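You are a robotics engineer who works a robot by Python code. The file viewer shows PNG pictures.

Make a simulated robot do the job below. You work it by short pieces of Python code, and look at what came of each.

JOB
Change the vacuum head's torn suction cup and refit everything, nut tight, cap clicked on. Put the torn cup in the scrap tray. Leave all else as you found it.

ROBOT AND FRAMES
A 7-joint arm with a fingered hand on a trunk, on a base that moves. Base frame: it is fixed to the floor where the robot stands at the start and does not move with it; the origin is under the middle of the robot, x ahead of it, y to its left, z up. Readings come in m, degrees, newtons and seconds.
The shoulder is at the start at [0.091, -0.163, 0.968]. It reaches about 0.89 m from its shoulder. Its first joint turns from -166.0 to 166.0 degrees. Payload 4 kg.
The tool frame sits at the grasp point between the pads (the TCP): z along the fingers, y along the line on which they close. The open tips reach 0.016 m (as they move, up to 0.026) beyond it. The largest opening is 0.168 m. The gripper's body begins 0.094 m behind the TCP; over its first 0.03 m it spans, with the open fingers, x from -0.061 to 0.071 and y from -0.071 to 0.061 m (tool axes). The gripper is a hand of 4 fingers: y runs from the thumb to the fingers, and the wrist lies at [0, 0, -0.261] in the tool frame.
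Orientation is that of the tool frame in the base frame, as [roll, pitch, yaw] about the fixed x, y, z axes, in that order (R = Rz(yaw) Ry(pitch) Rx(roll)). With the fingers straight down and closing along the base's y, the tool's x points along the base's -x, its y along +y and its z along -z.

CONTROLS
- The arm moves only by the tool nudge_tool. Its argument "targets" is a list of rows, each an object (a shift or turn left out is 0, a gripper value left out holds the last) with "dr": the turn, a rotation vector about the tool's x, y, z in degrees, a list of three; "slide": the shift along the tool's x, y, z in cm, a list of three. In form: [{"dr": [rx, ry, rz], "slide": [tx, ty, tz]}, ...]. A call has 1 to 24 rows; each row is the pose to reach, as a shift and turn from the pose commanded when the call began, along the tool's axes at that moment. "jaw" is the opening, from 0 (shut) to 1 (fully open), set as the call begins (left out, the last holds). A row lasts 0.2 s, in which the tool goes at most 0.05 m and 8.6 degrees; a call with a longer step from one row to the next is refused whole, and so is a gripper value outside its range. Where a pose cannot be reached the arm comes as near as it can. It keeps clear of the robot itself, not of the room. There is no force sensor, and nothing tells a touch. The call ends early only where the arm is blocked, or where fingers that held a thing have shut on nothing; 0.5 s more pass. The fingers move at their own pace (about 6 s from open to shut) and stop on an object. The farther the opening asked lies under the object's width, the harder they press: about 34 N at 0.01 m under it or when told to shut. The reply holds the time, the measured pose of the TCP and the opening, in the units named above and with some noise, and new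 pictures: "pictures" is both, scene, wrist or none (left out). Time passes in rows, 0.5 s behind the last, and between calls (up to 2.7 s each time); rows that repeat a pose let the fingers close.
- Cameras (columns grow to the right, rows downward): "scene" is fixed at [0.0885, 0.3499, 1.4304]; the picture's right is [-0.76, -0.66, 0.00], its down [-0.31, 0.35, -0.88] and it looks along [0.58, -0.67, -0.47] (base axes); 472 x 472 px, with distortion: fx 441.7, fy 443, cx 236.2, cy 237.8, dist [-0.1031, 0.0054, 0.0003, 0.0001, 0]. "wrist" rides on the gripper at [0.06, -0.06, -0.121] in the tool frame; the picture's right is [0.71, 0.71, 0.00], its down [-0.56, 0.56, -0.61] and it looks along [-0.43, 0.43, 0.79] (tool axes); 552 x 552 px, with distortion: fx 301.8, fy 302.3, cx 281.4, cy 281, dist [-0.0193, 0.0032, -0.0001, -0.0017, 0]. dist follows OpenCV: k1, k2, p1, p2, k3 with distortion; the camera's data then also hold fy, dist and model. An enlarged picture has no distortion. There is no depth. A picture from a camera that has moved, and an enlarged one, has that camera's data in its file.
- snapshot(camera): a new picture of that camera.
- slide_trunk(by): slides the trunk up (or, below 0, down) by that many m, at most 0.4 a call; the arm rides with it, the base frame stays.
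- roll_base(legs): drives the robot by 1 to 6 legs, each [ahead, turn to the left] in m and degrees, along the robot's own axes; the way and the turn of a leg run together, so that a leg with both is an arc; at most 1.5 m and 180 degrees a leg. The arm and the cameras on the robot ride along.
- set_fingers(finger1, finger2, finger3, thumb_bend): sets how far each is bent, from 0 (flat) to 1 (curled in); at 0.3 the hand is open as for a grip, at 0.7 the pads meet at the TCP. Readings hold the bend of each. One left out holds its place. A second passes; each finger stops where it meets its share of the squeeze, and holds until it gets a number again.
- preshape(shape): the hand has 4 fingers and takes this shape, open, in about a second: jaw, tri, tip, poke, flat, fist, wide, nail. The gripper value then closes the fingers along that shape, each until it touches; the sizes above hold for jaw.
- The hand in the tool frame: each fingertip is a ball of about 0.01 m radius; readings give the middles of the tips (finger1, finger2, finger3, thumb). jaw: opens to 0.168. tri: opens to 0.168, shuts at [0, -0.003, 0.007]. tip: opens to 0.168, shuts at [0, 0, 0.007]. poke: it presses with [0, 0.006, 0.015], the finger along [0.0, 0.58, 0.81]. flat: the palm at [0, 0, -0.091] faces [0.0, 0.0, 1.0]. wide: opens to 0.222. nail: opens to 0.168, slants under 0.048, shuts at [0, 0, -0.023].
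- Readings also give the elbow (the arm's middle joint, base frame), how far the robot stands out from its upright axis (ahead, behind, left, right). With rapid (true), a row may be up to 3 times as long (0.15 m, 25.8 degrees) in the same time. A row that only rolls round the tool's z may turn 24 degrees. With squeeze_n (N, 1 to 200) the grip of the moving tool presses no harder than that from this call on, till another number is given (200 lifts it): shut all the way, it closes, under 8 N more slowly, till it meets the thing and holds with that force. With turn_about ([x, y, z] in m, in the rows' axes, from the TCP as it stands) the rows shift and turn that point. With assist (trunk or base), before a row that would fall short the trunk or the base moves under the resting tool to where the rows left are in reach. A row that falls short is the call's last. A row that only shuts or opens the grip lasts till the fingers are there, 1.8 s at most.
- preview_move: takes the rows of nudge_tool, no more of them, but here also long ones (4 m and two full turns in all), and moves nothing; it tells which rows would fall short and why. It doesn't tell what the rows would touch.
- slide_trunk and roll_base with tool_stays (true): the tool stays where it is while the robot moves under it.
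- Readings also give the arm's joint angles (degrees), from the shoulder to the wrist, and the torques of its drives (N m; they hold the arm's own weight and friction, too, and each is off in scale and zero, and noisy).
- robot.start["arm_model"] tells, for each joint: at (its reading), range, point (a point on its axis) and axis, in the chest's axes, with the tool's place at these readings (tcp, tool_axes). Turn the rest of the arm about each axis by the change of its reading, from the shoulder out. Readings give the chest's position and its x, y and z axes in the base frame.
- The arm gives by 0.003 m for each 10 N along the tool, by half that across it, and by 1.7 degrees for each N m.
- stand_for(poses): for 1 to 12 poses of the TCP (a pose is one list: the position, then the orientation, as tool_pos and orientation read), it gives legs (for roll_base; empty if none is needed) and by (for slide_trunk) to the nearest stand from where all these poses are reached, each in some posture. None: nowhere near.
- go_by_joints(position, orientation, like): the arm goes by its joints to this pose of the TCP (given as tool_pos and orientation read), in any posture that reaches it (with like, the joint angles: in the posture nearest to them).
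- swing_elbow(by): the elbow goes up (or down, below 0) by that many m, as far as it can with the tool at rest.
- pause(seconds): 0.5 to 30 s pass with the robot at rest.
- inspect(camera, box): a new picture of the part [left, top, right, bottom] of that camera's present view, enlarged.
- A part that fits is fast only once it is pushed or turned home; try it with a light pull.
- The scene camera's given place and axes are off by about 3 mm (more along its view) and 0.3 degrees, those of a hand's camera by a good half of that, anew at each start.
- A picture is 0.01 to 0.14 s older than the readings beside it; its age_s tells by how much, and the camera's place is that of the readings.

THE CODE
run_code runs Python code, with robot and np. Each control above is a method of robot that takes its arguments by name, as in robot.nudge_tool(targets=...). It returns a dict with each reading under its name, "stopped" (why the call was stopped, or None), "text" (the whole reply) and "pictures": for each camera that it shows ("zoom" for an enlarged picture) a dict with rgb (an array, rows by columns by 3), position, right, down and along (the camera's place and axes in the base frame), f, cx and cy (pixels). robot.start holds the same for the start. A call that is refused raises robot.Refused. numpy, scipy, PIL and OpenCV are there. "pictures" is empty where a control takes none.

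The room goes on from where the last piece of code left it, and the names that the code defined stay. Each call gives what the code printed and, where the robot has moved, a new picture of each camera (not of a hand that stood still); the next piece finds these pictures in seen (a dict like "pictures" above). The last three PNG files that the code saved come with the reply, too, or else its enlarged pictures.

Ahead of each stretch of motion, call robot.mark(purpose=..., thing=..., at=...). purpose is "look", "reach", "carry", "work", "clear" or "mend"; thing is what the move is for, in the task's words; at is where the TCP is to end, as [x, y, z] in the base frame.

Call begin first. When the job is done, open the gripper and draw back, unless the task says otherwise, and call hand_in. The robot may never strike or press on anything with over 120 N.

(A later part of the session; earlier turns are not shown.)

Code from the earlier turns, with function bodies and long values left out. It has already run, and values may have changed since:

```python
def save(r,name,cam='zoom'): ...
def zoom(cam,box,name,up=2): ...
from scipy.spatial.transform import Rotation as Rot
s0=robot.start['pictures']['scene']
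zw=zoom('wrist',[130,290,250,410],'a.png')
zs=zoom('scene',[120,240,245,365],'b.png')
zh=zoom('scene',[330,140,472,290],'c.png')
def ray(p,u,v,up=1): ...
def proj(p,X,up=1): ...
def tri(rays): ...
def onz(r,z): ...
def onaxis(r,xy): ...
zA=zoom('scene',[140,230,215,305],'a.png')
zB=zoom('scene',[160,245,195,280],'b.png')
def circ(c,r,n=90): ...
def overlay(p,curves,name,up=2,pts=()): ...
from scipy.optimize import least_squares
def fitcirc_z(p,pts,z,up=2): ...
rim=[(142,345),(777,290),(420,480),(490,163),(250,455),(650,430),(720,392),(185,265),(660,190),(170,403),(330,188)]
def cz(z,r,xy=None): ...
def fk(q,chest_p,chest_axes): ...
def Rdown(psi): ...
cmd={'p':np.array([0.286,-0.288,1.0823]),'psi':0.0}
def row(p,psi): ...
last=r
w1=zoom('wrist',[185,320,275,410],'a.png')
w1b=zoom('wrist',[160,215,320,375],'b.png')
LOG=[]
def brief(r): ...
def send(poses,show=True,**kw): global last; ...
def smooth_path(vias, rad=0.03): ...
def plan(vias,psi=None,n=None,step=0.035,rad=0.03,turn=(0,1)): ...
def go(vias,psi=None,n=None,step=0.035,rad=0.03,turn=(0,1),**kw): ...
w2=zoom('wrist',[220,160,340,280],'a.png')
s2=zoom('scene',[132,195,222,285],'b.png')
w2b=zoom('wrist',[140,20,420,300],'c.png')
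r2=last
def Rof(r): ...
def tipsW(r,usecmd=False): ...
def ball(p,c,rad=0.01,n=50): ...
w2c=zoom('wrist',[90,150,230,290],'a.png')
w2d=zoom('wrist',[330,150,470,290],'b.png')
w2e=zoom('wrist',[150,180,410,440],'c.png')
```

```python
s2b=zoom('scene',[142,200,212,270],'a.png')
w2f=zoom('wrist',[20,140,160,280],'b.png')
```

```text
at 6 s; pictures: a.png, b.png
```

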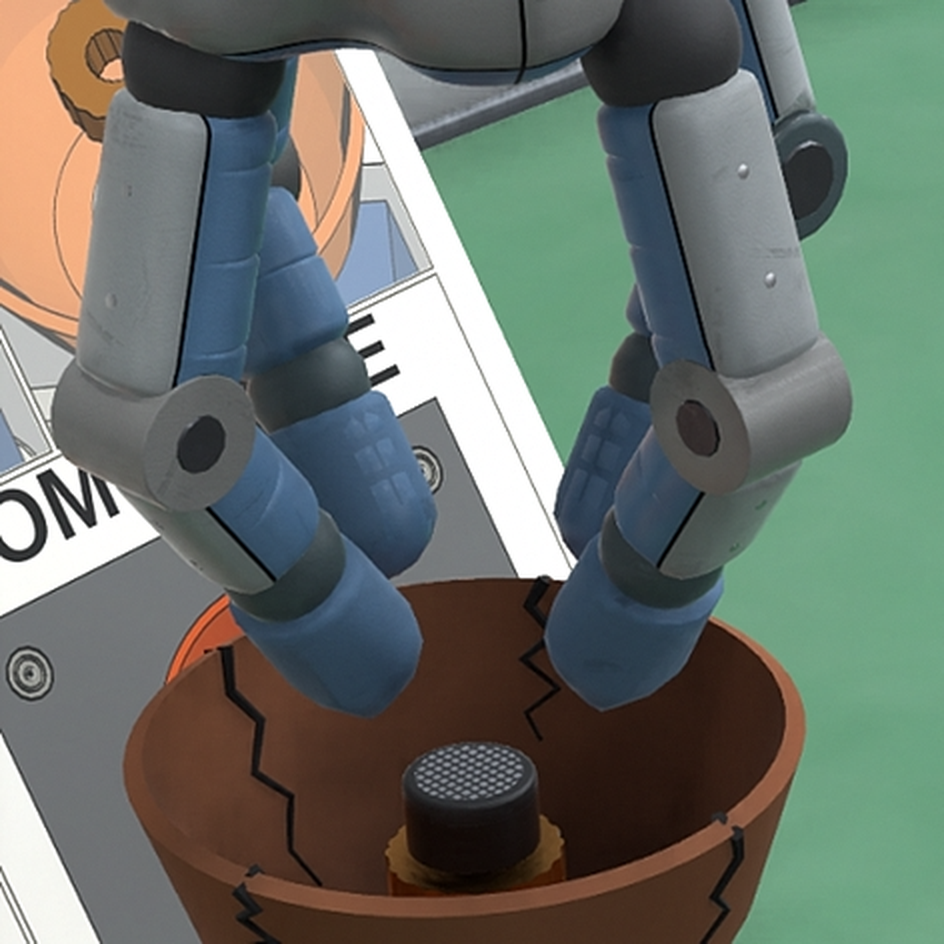

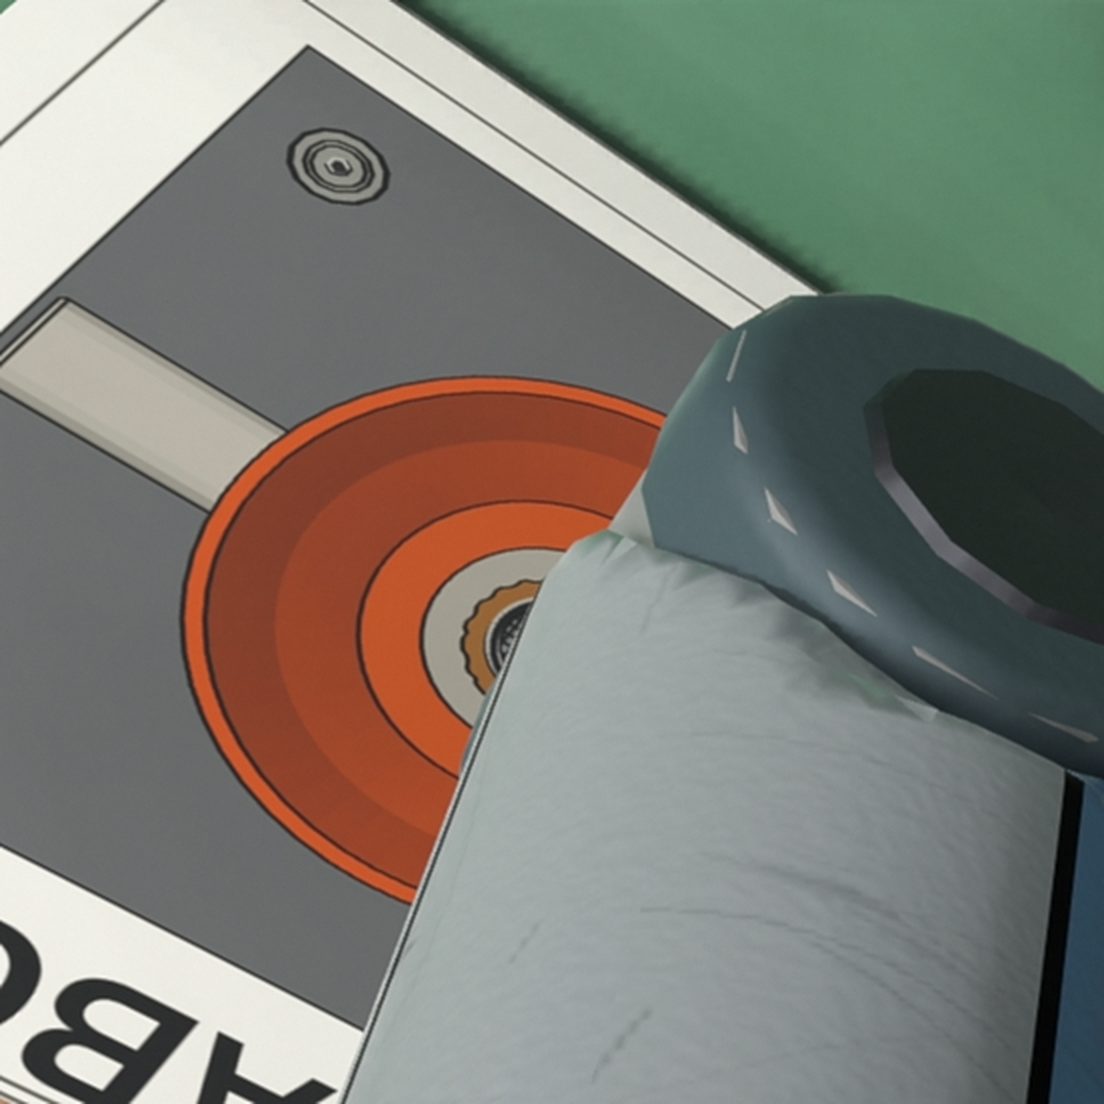

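```python
def camR(p): return np.c_[p['right'],p['down'],p['along']]
def ortho(M): u,s,v=np.linalg.svd(M); return u@v
rs=[robot.start,None,r2]
# nominal wrist mount
m_t=[];m_R=[]
for rr,p in ((robot.start,zw),(r2,w2),({'tool_pos':[0.4852,-0.2879,1.0833],'orientation':[180,0.1,179.9]},w1)):
    Rt=Rof(rr); m_t.append(Rt.T@(p['position']-rr['tool_pos'])); m_R.append(Rt.T@camR(p))
print(np.array(m_t)); Mt=np.mean(m_t,0); MR=ortho(np.mean(m_R,0)); print(MR)
def toolpose_from_pic(p):
    Rt=ortho(camR(p))@MR.T; return p['position']-Rt@Mt,Rt
def withpose(p,pos,Rc):
    q=dict(p); q['position']=pos; q['right'],q['down'],q['along']=Rc.T; return q
rv=lambda v: Rot.from_rotvec(v).as_matrix()
TP=[toolpose_from_pic(p) for p in (zw,w1,w2)]
OBS=[(None,zs,'A',773,521),(None,zs,'B',400,761),(None,zs,'C',151,582),(None,zs,'sa',600,539),(None,zs,'sb',490,606),(None,zB,'cap',449,337),
(0,zw,'A',250,218),(0,zw,'B',839,574),
(1,w1b,'A',465,209),(1,w1b,'B',921,583),(1,w1b,'D',149,494),(1,w1b,'sa',574,434),(1,w1b,'sb',709,539),(1,w1,'cap',502,569),
(2,w2b,'A',504,91),(2,w2b,'B',899,616),(2,w2d,'B',312,206),(2,w2b,'D',171,501),(2,w2b,'sa',600,388),(2,w2,'cap',535,668)]
# hand features: (pose, is_wrist, pic, finger dir, side dir, u,v)
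X_,Y_=np.array([1.,0,0]),np.array([0,1.,0])
HOBS=[(2,0,s2b,X_,Y_,695,426),(2,1,w2d,X_,-Y_,601,421),(2,0,s2b,Y_,X_,203,443),(2,1,w2c,-Y_,X_,496,420),(2,0,s2b,-Y_,X_,811,172),(2,1,w2e,-X_,-Y_,78,862),
(0,0,zh,-X_,Y_,220,458),(0,0,zh,Y_,X_,434,648),(0,0,zh,X_,Y_,821,634)]
TOBS=[(1,w2e,-X_,[(476,450),(460,408),(435,387),(395,377),(370,381),(343,393)]),(1,w2e,Y_,[(621,455),(633,415),(660,388),(690,378),(720,376),(752,392)]),
(1,w2e,-Y_,[(466,180),(458,135),(430,95),(455,228),(430,255)]),(1,w2e,X_,[(634,175),(642,130),(670,92),(645,222),(668,252)]),
(0,s2b,Y_,[(423,645),(417,680),(392,705),(362,717),(322,706)]),(0,s2b,X_,[(544,645),(552,680),(578,702),(603,711),(650,700)]),(0,s2b,-X_,[(436,520),(428,548),(410,568)]),(0,s2b,-Y_,[(554,515),(562,540),(575,556)])]
def unpack(x):
    d={}; d['sc']=x[0:6]; d['wm']=x[6:12]; d['pl']=x[12:18]; d['sa']=x[18:21]; d['sb']=x[21:24]; d['cap']=x[24:27]; d['h']=x[27:36]; d['tp']=x[36:].reshape(-1,6); return d
def Scam(p,d): return withpose(p,s0['position']+d['sc'][:3],rv(d['sc'][3:])@ortho(camR(s0)))
def Tpose(i,d): return TP[i][0]+d['tp'][i,:3], rv(d['tp'][i,3:])@TP[i][1]
def Wcam(p,T,d): return withpose(p,T[0]+T[1]@(Mt+d['wm'][:3]),T[1]@rv(d['wm'][3:])@MR)
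def lms(d):
    cx,cy,z,th,a,b=d['pl']; ex=np.array([np.cos(th),np.sin(th),0]); ey=np.array([-np.sin(th),np.cos(th),0]); c=np.array([cx,cy,z])
    return {'A':c-a*ex-b*ey,'B':c-a*ex+b*ey,'C':c+a*ex+b*ey,'D':c+a*ex-b*ey,'sa':d['sa'],'sb':d['sb'],'cap':d['cap']}
def perp(cam,u,v,X):
    o,dd=ray(cam,u,v,2); e=(X-o)-dd*((X-o)@dd); return np.array([e@cam['right'],e@cam['down'],e@cam['along']])
def res(x):
    d=unpack(x); L=lms(d); out=[]
    for i,p,n,u,v in OBS:
        cam=Scam(p,d) if i is None else Wcam(p,Tpose(i,d),d)
        out+=list(perp(cam,u,v,L[n])/0.00025)
    rk2,zk2,rk0,zk0,h,ht,rt,zt,rb=d['h']
    for i,isw,p,fd,sd,u,v in HOBS:
        T=Tpose(i,d); cam=Wcam(p,T,d) if isw else Scam(p,d)
        rk,zk=(rk2,zk2) if i==2 else (rk0,zk0)
        X=T[0]+T[1]@(fd*rk+sd*(ht if fd[1]<0 else h)+[0,0,zk]); out+=list(perp(cam,u,v,X)/0.0003)
    for isw,p,fd,pts in TOBS:
        T=Tpose(2,d); cam=Wcam(p,T,d) if isw else Scam(p,d); X=T[0]+T[1]@(fd*rt+[0,0,zt])
        out+=[(np.linalg.norm(perp(cam,u,v,X))-rb)/0.0005 for u,v in pts]
    out+=list(d['sc'][:3]/0.003)+list(d['sc'][3:]/np.radians(0.3))+list(d['wm'][:3]/0.0018)+list(d['wm'][3:]/np.radians(0.18))
    for t in d['tp']: out+=list(t[:3]/0.0005)+list(t[3:]/np.radians(0.1))
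    out+=[(zt-0.007)/0.0005]
    return np.array(out)
x0=np.r_[np.zeros(12),0.704,-0.168,0.818,-0.03,0.0575,0.0735,0.67,-0.19,0.83,0.67,-0.15,0.83,0.704,-0.168,0.964,0.05,-0.035,0.08,-0.04,0.012,0.012,0.027,0.007,0.01,np.zeros(18)]
sol=least_squares(res,x0,x_scale=0.001); CAL=unpack(sol.x)
for k,v in CAL.items(): print(k,v)
print('cost',sol.cost,len(sol.fun)); print(np.round(sol.fun,1))
cov=np.linalg.inv(sol.jac.T@sol.jac); print('sd cap',np.sqrt(np.diag(cov))[24:27])
print('tool',Tpose(2,CAL)[0],'mount',Mt+CAL['wm'][:3])
```

```text
[[ 0.061  -0.0611 -0.1204]
 [ 0.061  -0.0608 -0.1211]
 [ 0.0607 -0.06   -0.1205]]
[[ 0.7084 -0.558  -0.4323]
 [ 0.7058  0.5587  0.4355]
 [-0.0015 -0.6136  0.7896]]
sc [ 0.0008  0.0023  0.0005  0.0016 -0.0024  0.0016]
wm [-0.0012  0.0015  0.0004 -0.0016  0.0004  0.0022]
pl [ 0.7086 -0.1664  0.8156 -0.0343  0.058   0.0739]
sa [ 0.6708 -0.1866  0.8272]
sb [ 0.6724 -0.1436  0.8272]
cap [ 0.7085 -0.1664  0.9627]
h [ 0.0602 -0.0428  0.0762 -0.05    0.0109  0.0116  0.0288  0.007   0.0112]
tp [[ 0.0001 -0.0001  0.0001 -0.0006  0.0005 -0.0006]
 [-0.     -0.0001 -0.0003 -0.0004  0.001  -0.0005]
 [-0.0001  0.0002  0.0002  0.0012 -0.0011  0.0004]]
cost 23.943790098582575 156
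[ 1.5 -0.1  0.1 -0.4 -0.8  0.1 -1.1 -0.2 -0.2  0.3  0.1  0.   0.4  0.4
 -0.   0.   0.  -0.  -0.4 -0.  -0.2  0.3  0.   0.1  0.2 -0.3 -0.  -0.4
 -0.5  0.   0.5 -0.1  0.2  0.2  0.1  0.  -0.3  0.6 -0.  -0.3 -0.  -0.
  0.   0.4  0.3  0.2  0.3  0.  -0.8 -0.5  0.   0.9  0.1  0.3 -0.2  0.1
  0.1  0.2  0.1  0.   0.3  0.5  0.  -0.   1.   0.3 -0.4 -0.2 -0.1 -0.1
 -0.4 -0.2 -1.1  1.9  0.  -0.8  1.6 -0.9 -0.3 -0.5  0.1  0.7 -0.  -0.3
 -0.3  0.6  0.2 -0.9 -0.3 -0.4 -0.6 -0.8 -0.5  0.1  0.3  0.1 -0.5 -0.3
 -1.3 -0.   0.   0.1  0.5  0.1 -0.3  0.2  0.4 -0.2 -0.1  0.5  1.5  0.8
  0.5 -2.1  0.1  1.8  1.5  1.4 -0.2 -0.2 -0.3 -0.9  0.2  0.  -0.4  0.3
  0.8  0.2  0.3 -0.5  0.3 -0.7  0.8  0.2 -0.5  0.1  0.7  0.2 -0.3  0.1
 -0.4  0.3 -0.3 -0.  -0.3 -0.5 -0.2  0.6 -0.3 -0.2  0.4  0.4  0.7 -0.6
  0.2 -0. ]
sd cap [0.0006 0.0005 0.0008]
tool [ 0.7038 -0.1695  1.0054] mount [ 0.0597 -0.0591 -0.1202]
at 6 s; pictures: none, as the robot has not moved
```

```python
ax=np.array([0.7085,-0.1664])
def S(p): return Scam(p,CAL)
def W(p,T=None): return Wcam(p,toolpose_from_pic(p) if T is None else T,CAL)
def Tcmd(): return cmd['p'].copy(),Rdown(cmd['psi'])
def fit_axis_circle(obs,z0,r0,xy=None):
    xy=ax if xy is None else xy
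    def f(q): return np.array([np.linalg.norm(onz(ray(c,u,v,2),q[0])[:2]-xy)-q[1] for c,pts in obs for u,v in pts])
    s=least_squares(f,[z0,r0]); return s.x,round(float(np.abs(s.fun).max()),5)
T2=Tpose(2,CAL); W2=W(w2,T2); W1=W(w1,Tpose(1,CAL)); W2b=W(w2b,T2); W2e=W(w2e,T2)
print('floor',fit_axis_circle([(W2,[(539,34),(168,330),(908,325),(385,67),(250,170),(800,140)])],0.923,0.028))
print('flange top',fit_axis_circle([(W2,[(539,174),(280,390),(798,400),(352,247),(740,260)])],0.926,0.018))
print('nut top',fit_axis_circle([(W2,[(520,384),(570,389),(455,400),(640,424),(685,472),(725,620)]),(S(zB),[(283,500),(641,475),(350,570),(580,558),(600,427)]),(W1,[(391,445),(650,490),(500,380),(560,387)])],0.949,0.0138))
print('nut bot',fit_axis_circle([(W2,[(520,320),(585,324),(457,335),(640,348),(405,372),(688,395),(368,422)])],0.937,0.0138))
print('cap bot',fit_axis_circle([(W2,[(535,442),(440,475),(630,472)]),(S(zB),[(460,541),(328,480),(593,470),(380,528)]),(W1,[(515,413),(430,445),(605,455)])],0.95,0.0103))
print('rim out',fit_axis_circle([(S(zA),rim[:9]),(W2b,[(545,490),(212,690),(870,690)]),(W2e,[(540,524)])],0.968,0.052))
print('rim in',fit_axis_circle([(W2b,[(545,519),(238,695),(846,695)]),(S(zA),[(420,461),(159,340),(759,290)])],0.968,0.049))
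print('cup bottom',fit_axis_circle([(S(zA),[(480,702),(369,660),(605,640),(400,687),(560,688)])],0.904,0.02))
for z in (0.925,0.926,0.927): print('hub r at',z,np.linalg.norm(onz(ray(W2,539,300,2),z)[:2]-ax))
pt=onz(ray(S(zs),400,824,2),0.8116);print('table',onaxis(ray(S(zs),401,854,2),pt), tri([ray(S(zs),401,854,2),ray(W(w1b,Tpose(1,CAL)),1004,545,2)]))
print('mid wall outer',fit_axis_circle([(S(zA),[(226,523),(722,480)]),(W1,[(910,340)])],0.945,0.043))
```

```text
floor (array([0.9235, 0.029 ]), 0.00028)
flange top (array([0.9256, 0.02  ]), 0.00016)
nut top (array([0.9487, 0.0138]), 0.0012)
nut bot (array([0.9366, 0.0135]), 0.00013)
cap bot (array([0.9504, 0.0104]), 0.00039)
rim out (array([0.9688, 0.0525]), 0.00119)
rim in (array([0.9705, 0.0498]), 0.00014)
cup bottom (array([0.9044, 0.0207]), 0.0009)
hub r at 0.925 0.010272947443440521
hub r at 0.926 0.010669090671456776
hub r at 0.927 0.011065236359804687
table [ 0.6377 -0.0759  0.8009] (array([ 0.6375, -0.0755,  0.8015]), [0.0003, 0.0003])
mid wall outer (array([0.9423, 0.0445]), 7e-05)
at 6 s; pictures: none, as the robot has not moved
```

```python
cmd['p']=np.array([0.7038,-0.1695,1.0054])
TZ=0.801
robot.mark(purpose='reach',thing="cap",at=[0.7085,-0.1664,0.9662])
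r=go([[*ax,0.985],[*ax,0.9662]],n=5,rad=0.01)
w3=zoom('wrist',[200,180,360,340],'a.png')
s3=zoom('scene',[142,222,212,292],'b.png')
overlay(W(w3,Tcmd()),[cz(0.9627,0.0085),cz(0.9487,0.0138)],'a.png')
```

```text
t 7.0 stop None | pos [0.7077, -0.1677, 0.9646] ori [180.0, 0.1, 179.9] w 0.0343 jaw
  cmd [ 0.7085 -0.1664  0.9662] 0.0 bend [0.62, 0.62, 0.61, 0.62] tips [[0.0277, -0.0007, 0.0073], [0.0003, 0.027, 0.0069], [-0.027, 0.0, 0.0075], [0.0011, -0.0265, 0.0065]]
  q [39.9, -29.3, 3.1, 110.6, -0.1, 66.4, -100.5] tau [0.17, -0.26, -9.4, -7.0, 0.02, -0.08, 0.13] chest z 1.048
at 7 s; pictures: scene, wrist, b.png, a.png
```

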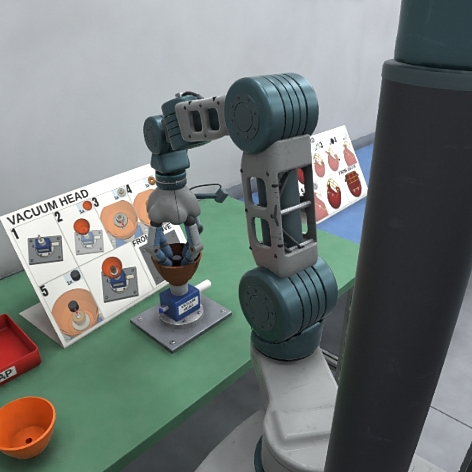

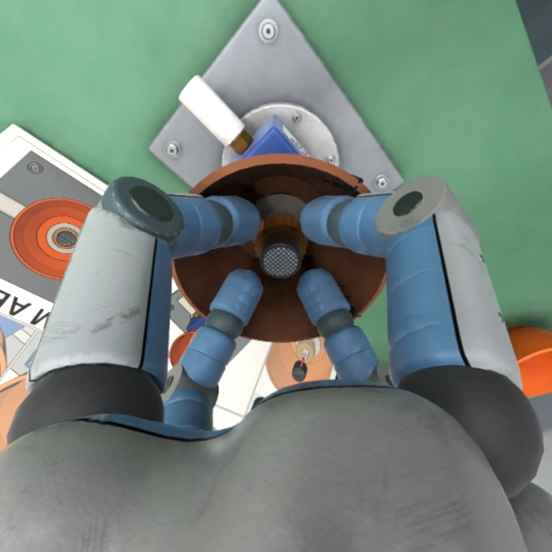

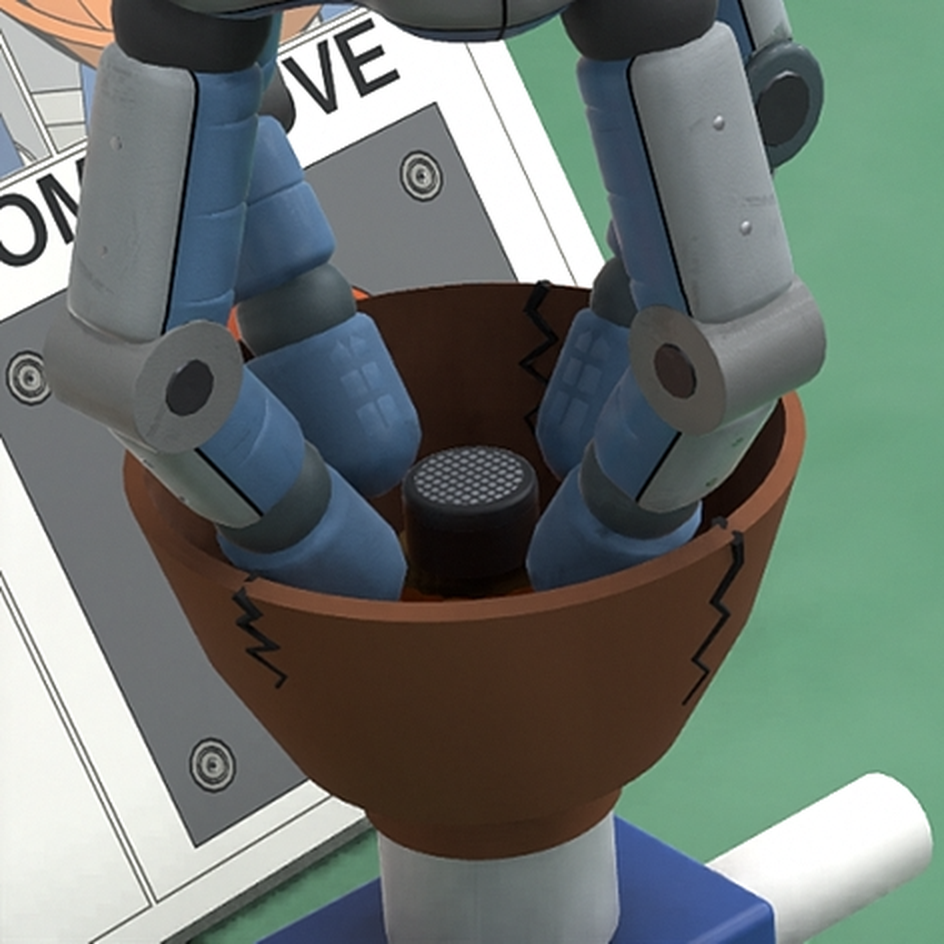

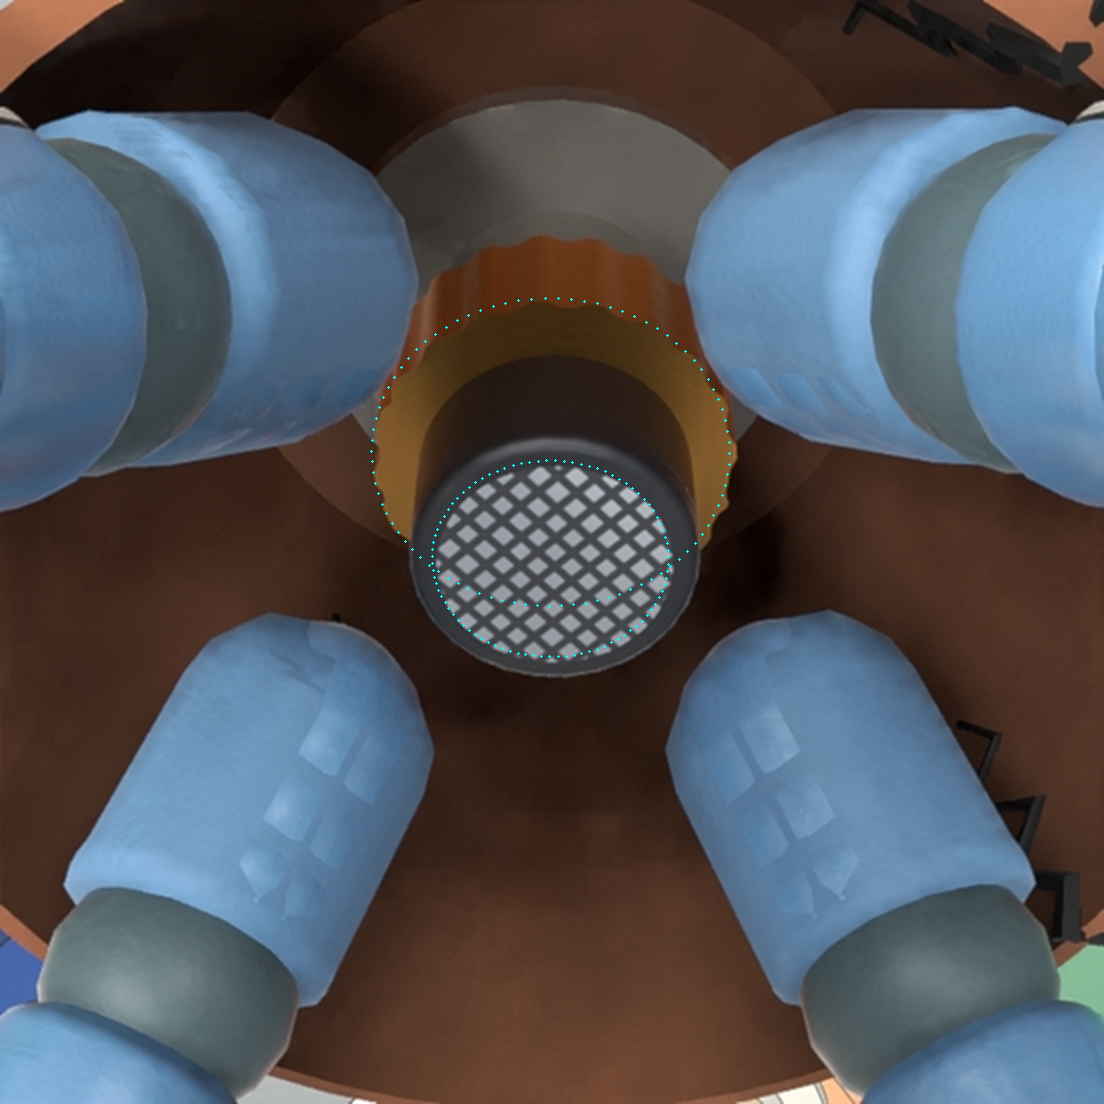

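```python
def hold(n=1,**kw): return send([(cmd['p'].copy(),cmd['psi'])]*n,**kw)
def fkpos(r): return fk(r['joint angles'],r['chest position'],r['chest axes'])[0]
robot.mark(purpose='work',thing="cap",at=[0.7085,-0.1664,0.9662])
r=hold(1,jaw=0.0,squeeze_n=30)
w4=zoom('wrist',[200,180,360,340],'a.png')
s4=zoom('scene',[142,222,212,292],'b.png')
```

```text
t 8.4 stop None | pos [0.7084, -0.1682, 0.966] ori [179.9, 0.1, 179.9] w 0.0151 jaw
  cmd [ 0.7085 -0.1664  0.9662] 0.0 bend [0.67, 0.66, 0.67, 0.67] tips [[0.0166, 0.0005, 0.006], [0.0012, 0.0183, 0.0076], [-0.0171, 0.0005, 0.0064], [0.0002, -0.0147, 0.0058]]
  q [40.0, -29.3, 3.1, 110.6, -0.1, 66.3, -100.6] tau [-0.66, -0.73, -9.56, -7.45, -0.45, -0.03, 0.17] chest z 1.048
at 8 s; pictures: scene, wrist, a.png, b.png
```

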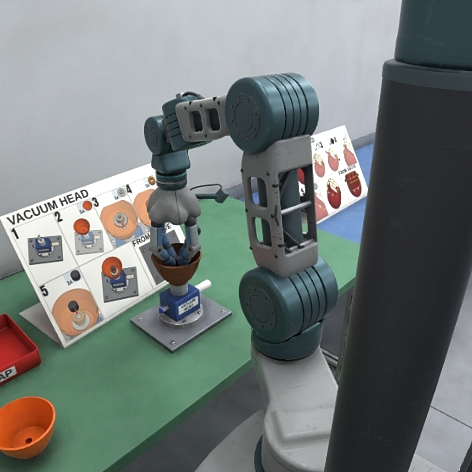

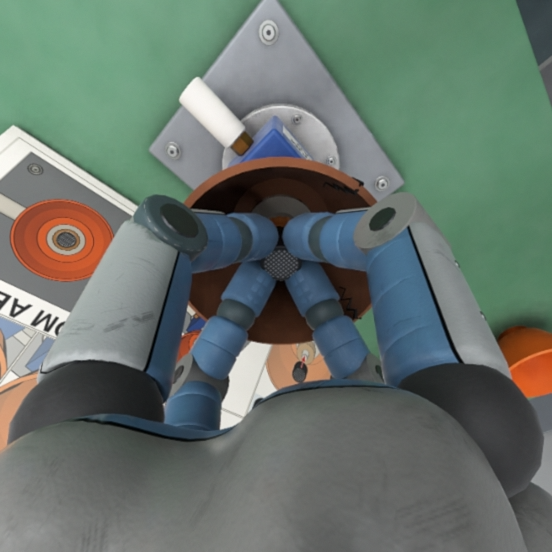

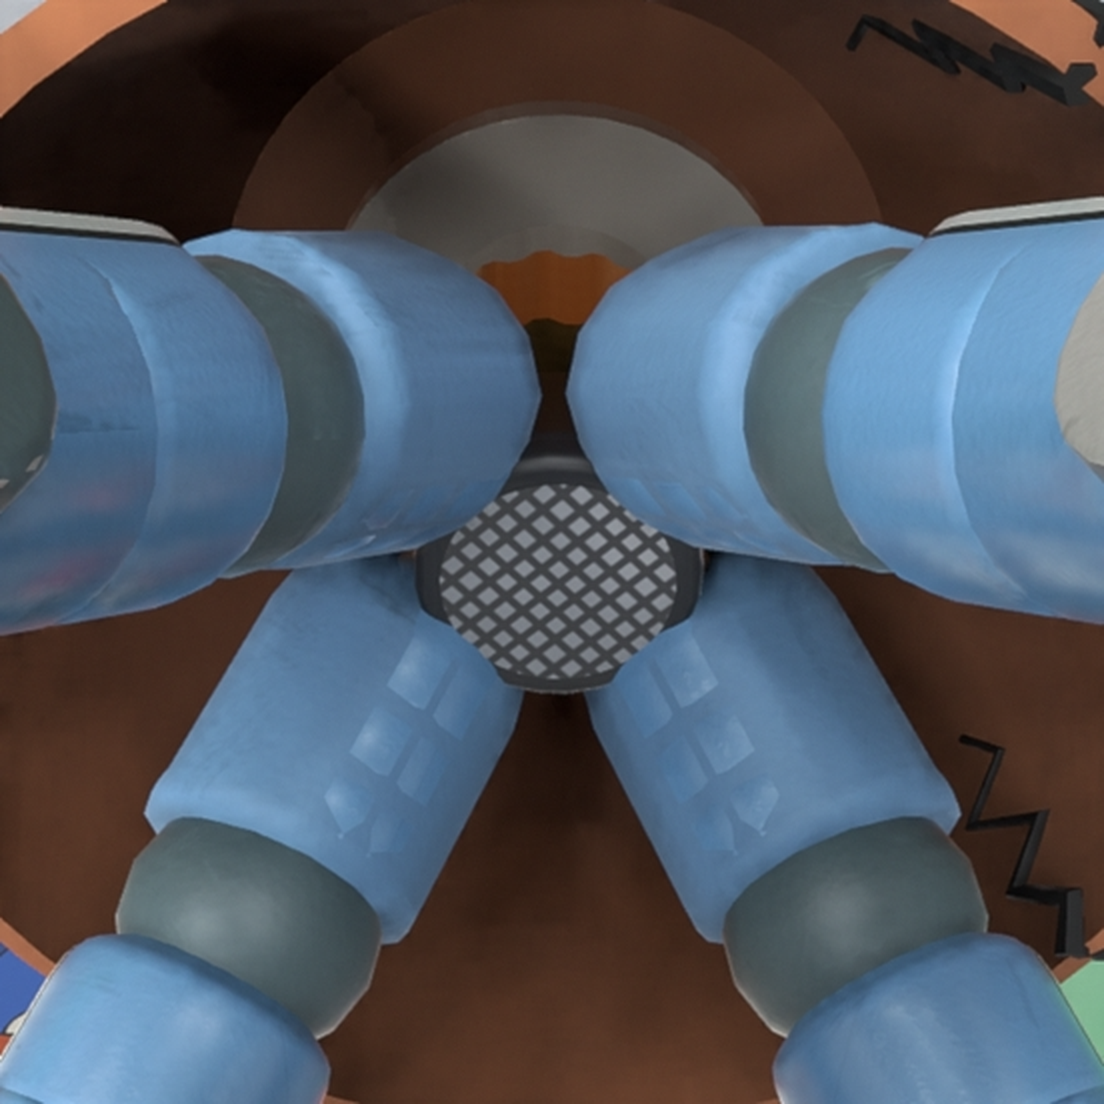

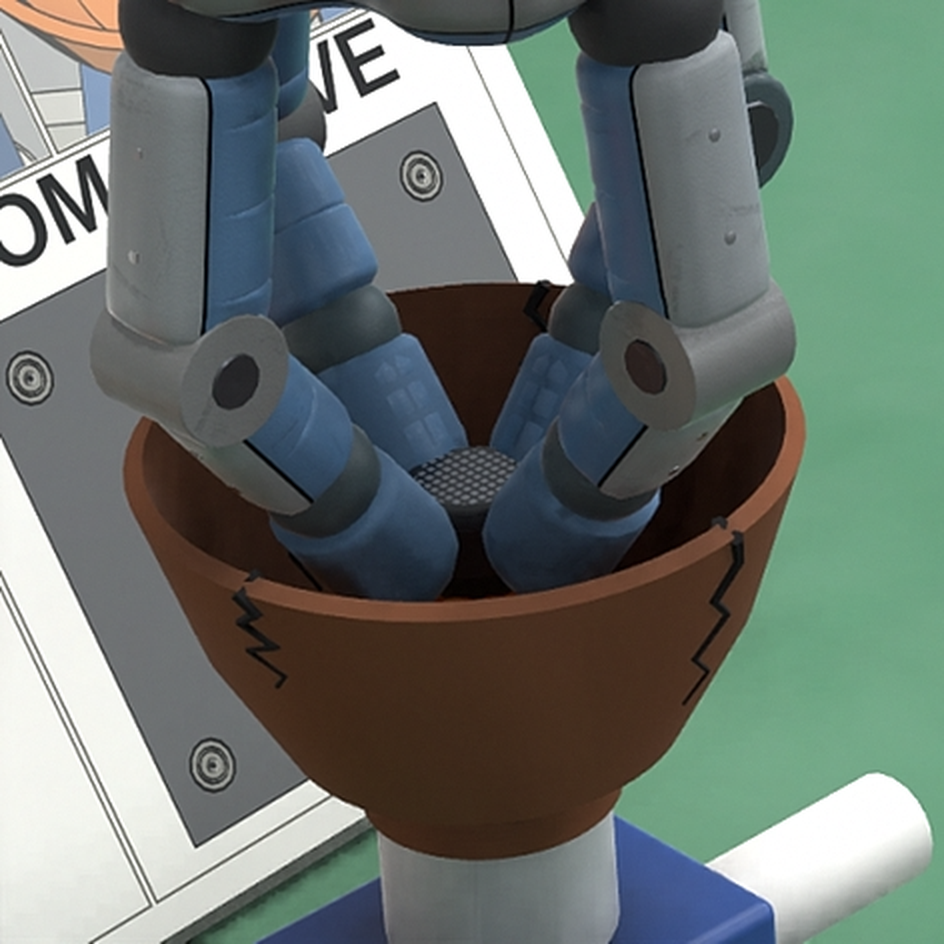

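```python
robot.mark(purpose='work',thing="cap",at=[0.7085,-0.1664,1.002])
z0=cmd['p'][2]
r=send([([*ax,z0+d],0) for d in (0.002,0.004,0.006,0.008,0.011,0.015,0.021,0.029,0.036)])
w5=zoom('wrist',[200,160,360,320],'a.png')
s5=zoom('scene',[142,215,212,285],'b.png')
```

```text
t 10.7 stop None | pos [0.7082, -0.1661, 1.0021] ori [180.0, 0.1, 179.9] w 0.0158 jaw
  cmd [ 0.7085 -0.1664  1.0022] 0.0 bend [0.67, 0.66, 0.67, 0.67] tips [[0.0166, 0.0005, 0.006], [0.0012, 0.0183, 0.0076], [-0.0171, 0.0005, 0.0064], [0.0002, -0.0147, 0.0058]]
  q [39.3, -28.5, 1.1, 105.6, -0.1, 73.3, -100.7] tau [-0.18, -0.03, -8.78, -7.64, 0.07, 0.09, 0.12] chest z 1.048
at 11 s; pictures: scene, wrist, a.png, b.png
```

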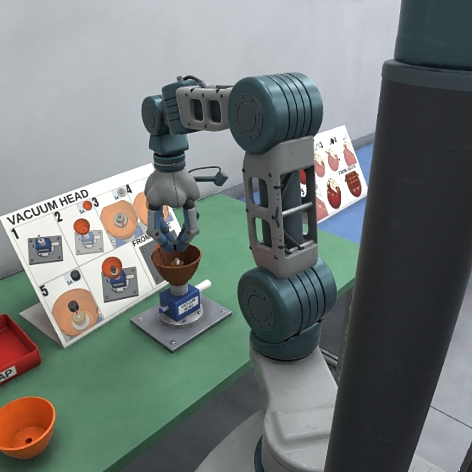

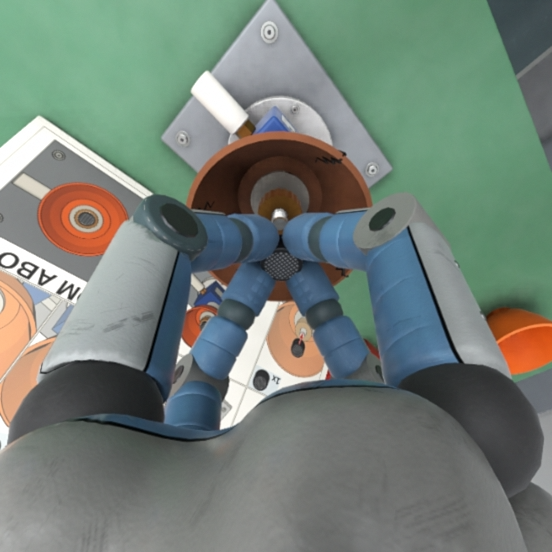

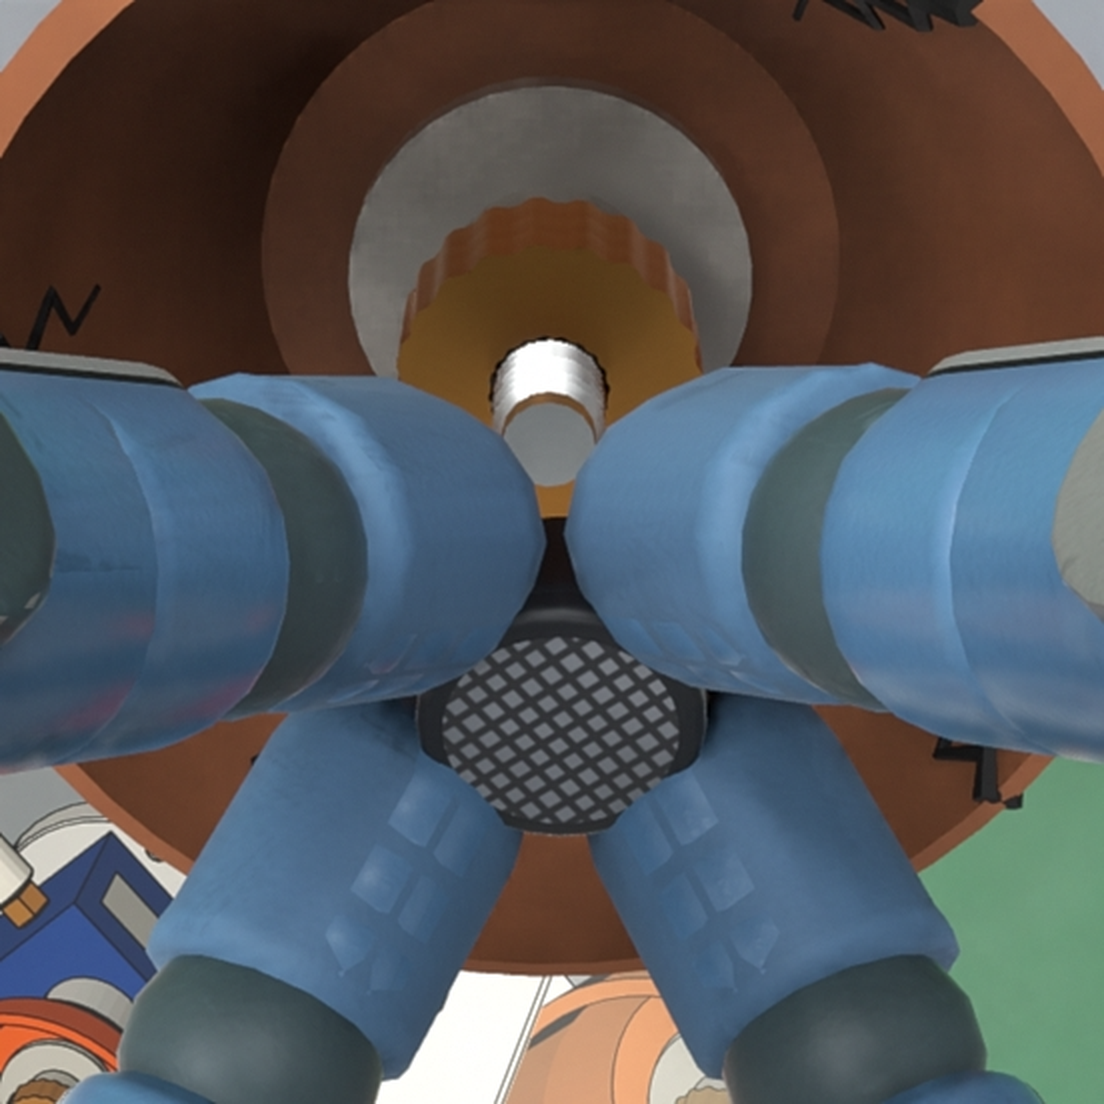

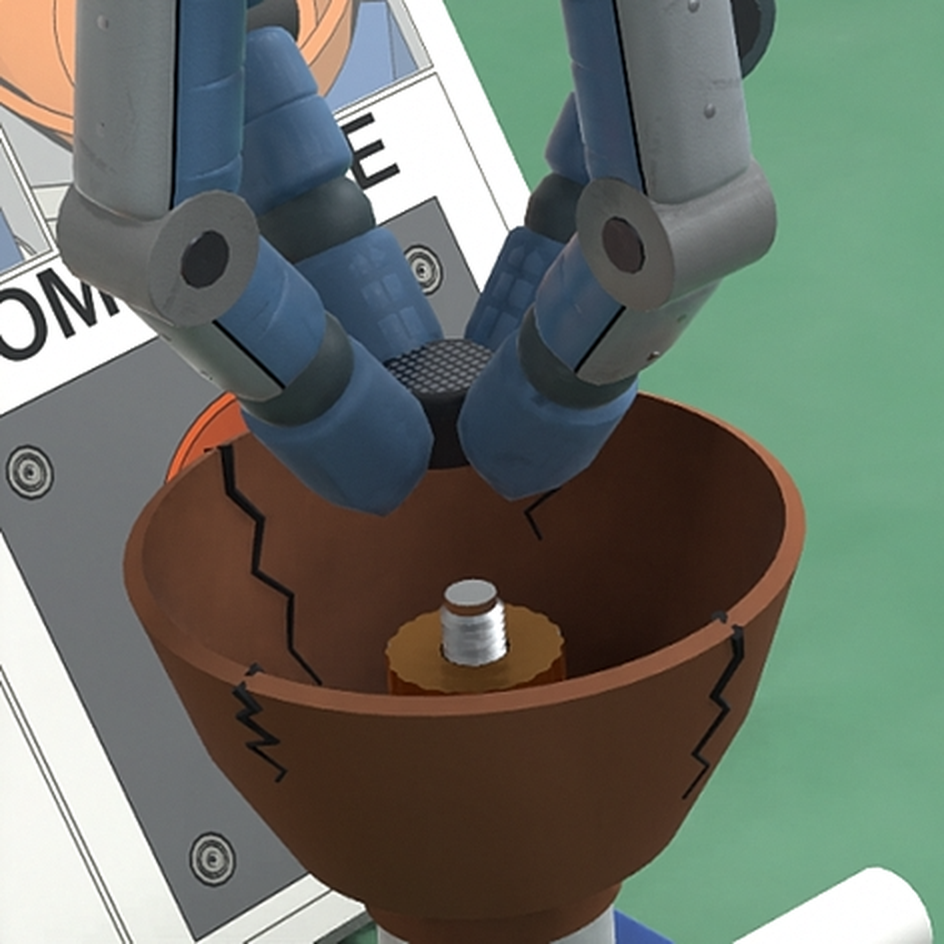

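```python
print('stem top',tri([ray(S(s5),470,592,2),ray(W(w5,Tcmd()),549,443,2)]))
CAP=np.array([0.595,-0.02])
robot.mark(purpose='carry',thing="cap",at=[*CAP,0.818])
r=go([[0.69,-0.143,1.012],[*CAP,0.99],[*CAP,0.818]],psi=-90,n=17,rad=0.06,turn=(0,0.9))
w6=zoom('wrist',[200,160,360,320],'a.png')
u,v=proj(s0,[*CAP,0.815])[0]
s6=zoom('scene',[int(u-35),int(v-45),int(u+35),int(v+25)],'b.png')
```

```text
stem top (array([ 0.7087, -0.1665,  0.9588]), [0.0, 0.0])
t 14.6 stop None | pos [0.5955, -0.0197, 0.8171] ori [-179.9, 0.2, 89.9] w 0.0157 jaw
  cmd [ 0.595 -0.02   0.818] -90.0 bend [0.67, 0.67, 0.67, 0.67] tips [[0.0166, 0.0005, 0.006], [-0.0006, 0.0169, 0.0061], [-0.0171, 0.0005, 0.0064], [0.0002, -0.0147, 0.0058]]
  q [42.3, -65.7, 4.3, 145.0, 0.0, 30.9, 23.5] tau [-0.24, 0.08, -7.37, -4.37, -0.08, -0.01, 0.09] chest z 1.0471
at 15 s; pictures: scene, wrist, a.png, b.png
```

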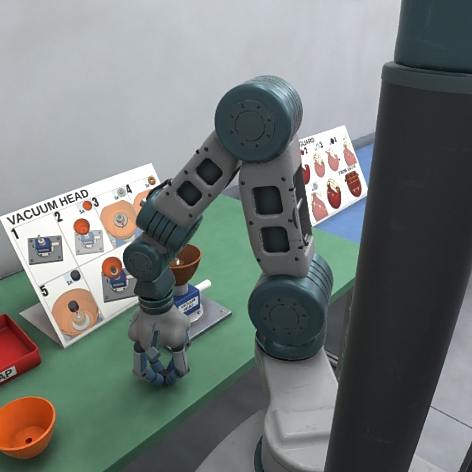

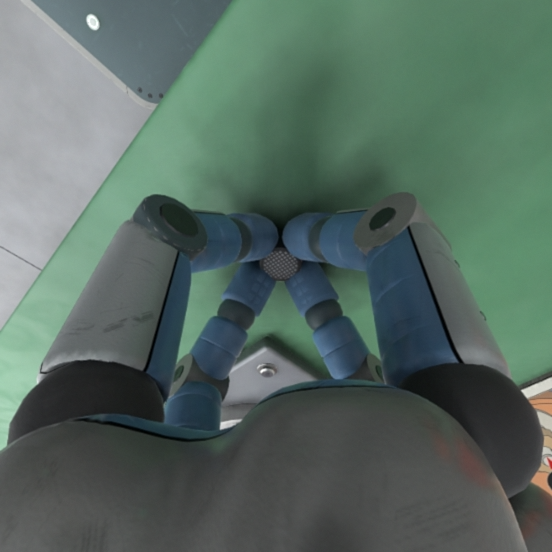

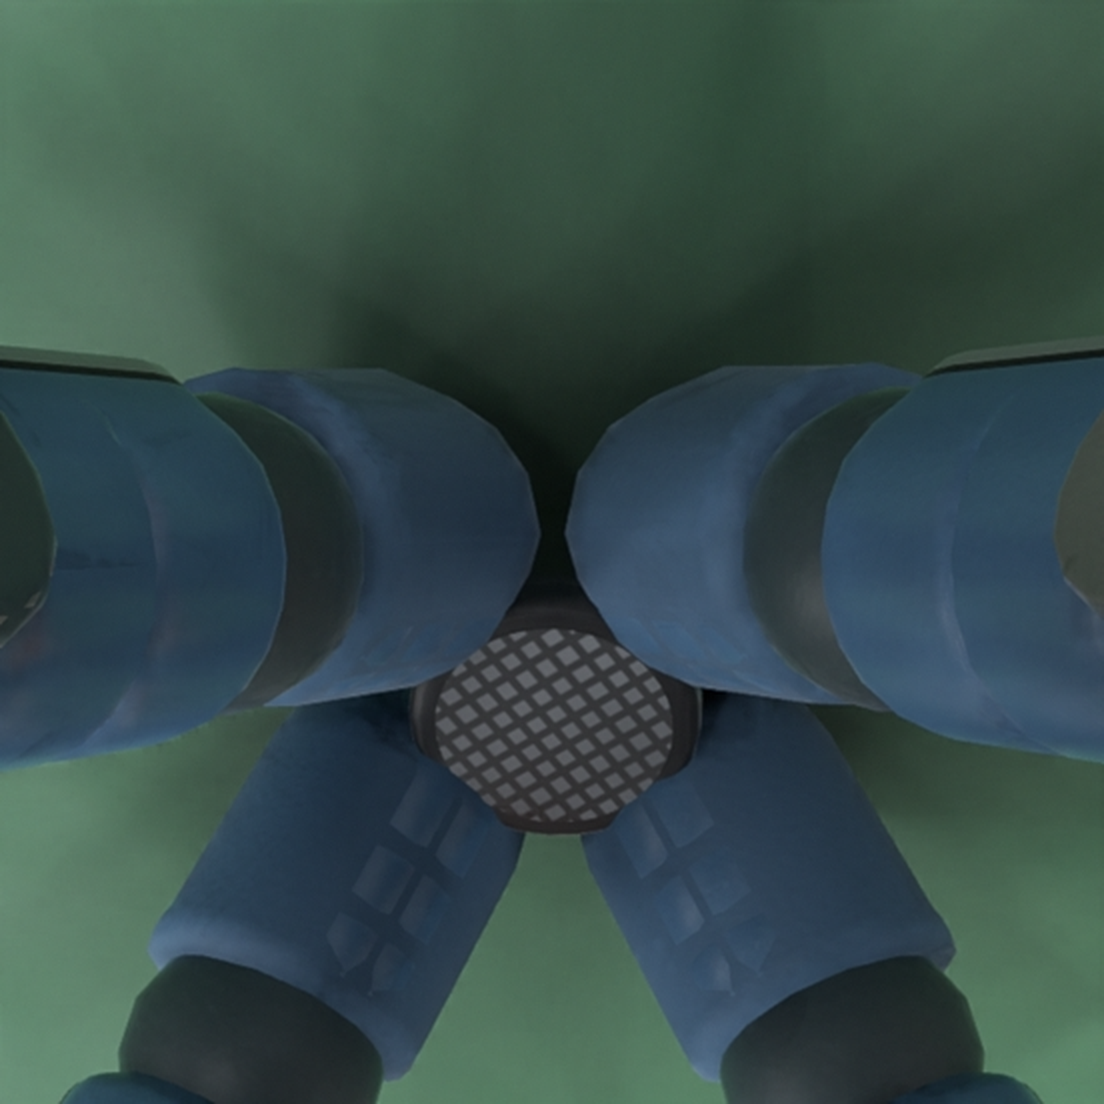

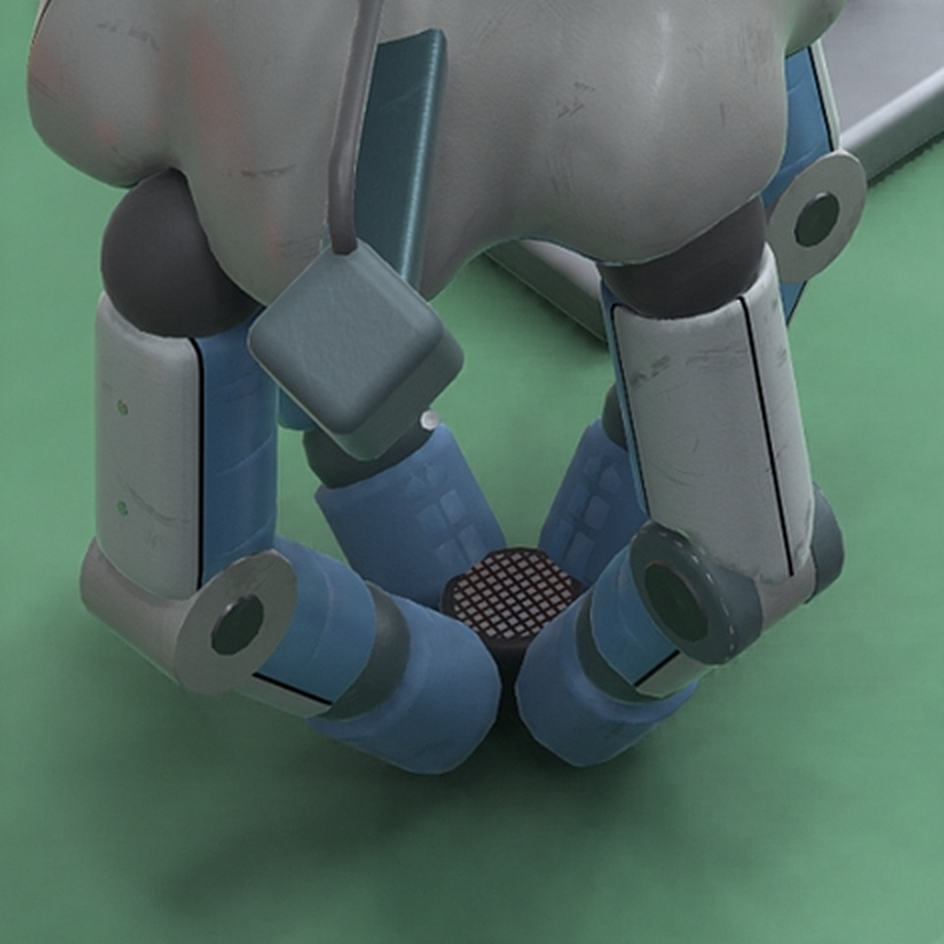

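```python
robot.mark(purpose='clear',thing="cap",at=[*CAP,0.8175])
r=send([([*CAP,0.8175],-90)],jaw=0.18,pictures='wrist')
w7=zoom('wrist',[200,160,360,320],'c.png'); T7=Tcmd()
print(onz(ray(W(w7,T7),553,720,2),TZ+0.0127))
```

```text
t 15.9 stop None | pos [0.5945, -0.02, 0.8164] ori [-179.9, 0.1, 89.9] w 0.0359 jaw
  cmd [ 0.595  -0.02    0.8175] -90.0 bend [0.65, 0.64, 0.64, 0.62] tips [[0.0209, -0.0004, 0.0053], [0.0004, 0.0235, 0.0055], [-0.0229, 0.0, 0.0046], [0.0002, -0.0237, 0.0052]]
  q [42.3, -65.6, 4.4, 145.1, -0.1, 30.6, 23.5] tau [0.09, 0.1, -7.18, -4.43, 0.08, -0.03, 0.1] chest z 1.0471
[ 0.5965 -0.0213  0.8137]
at 16 s; pictures: scene, wrist, c.png
```

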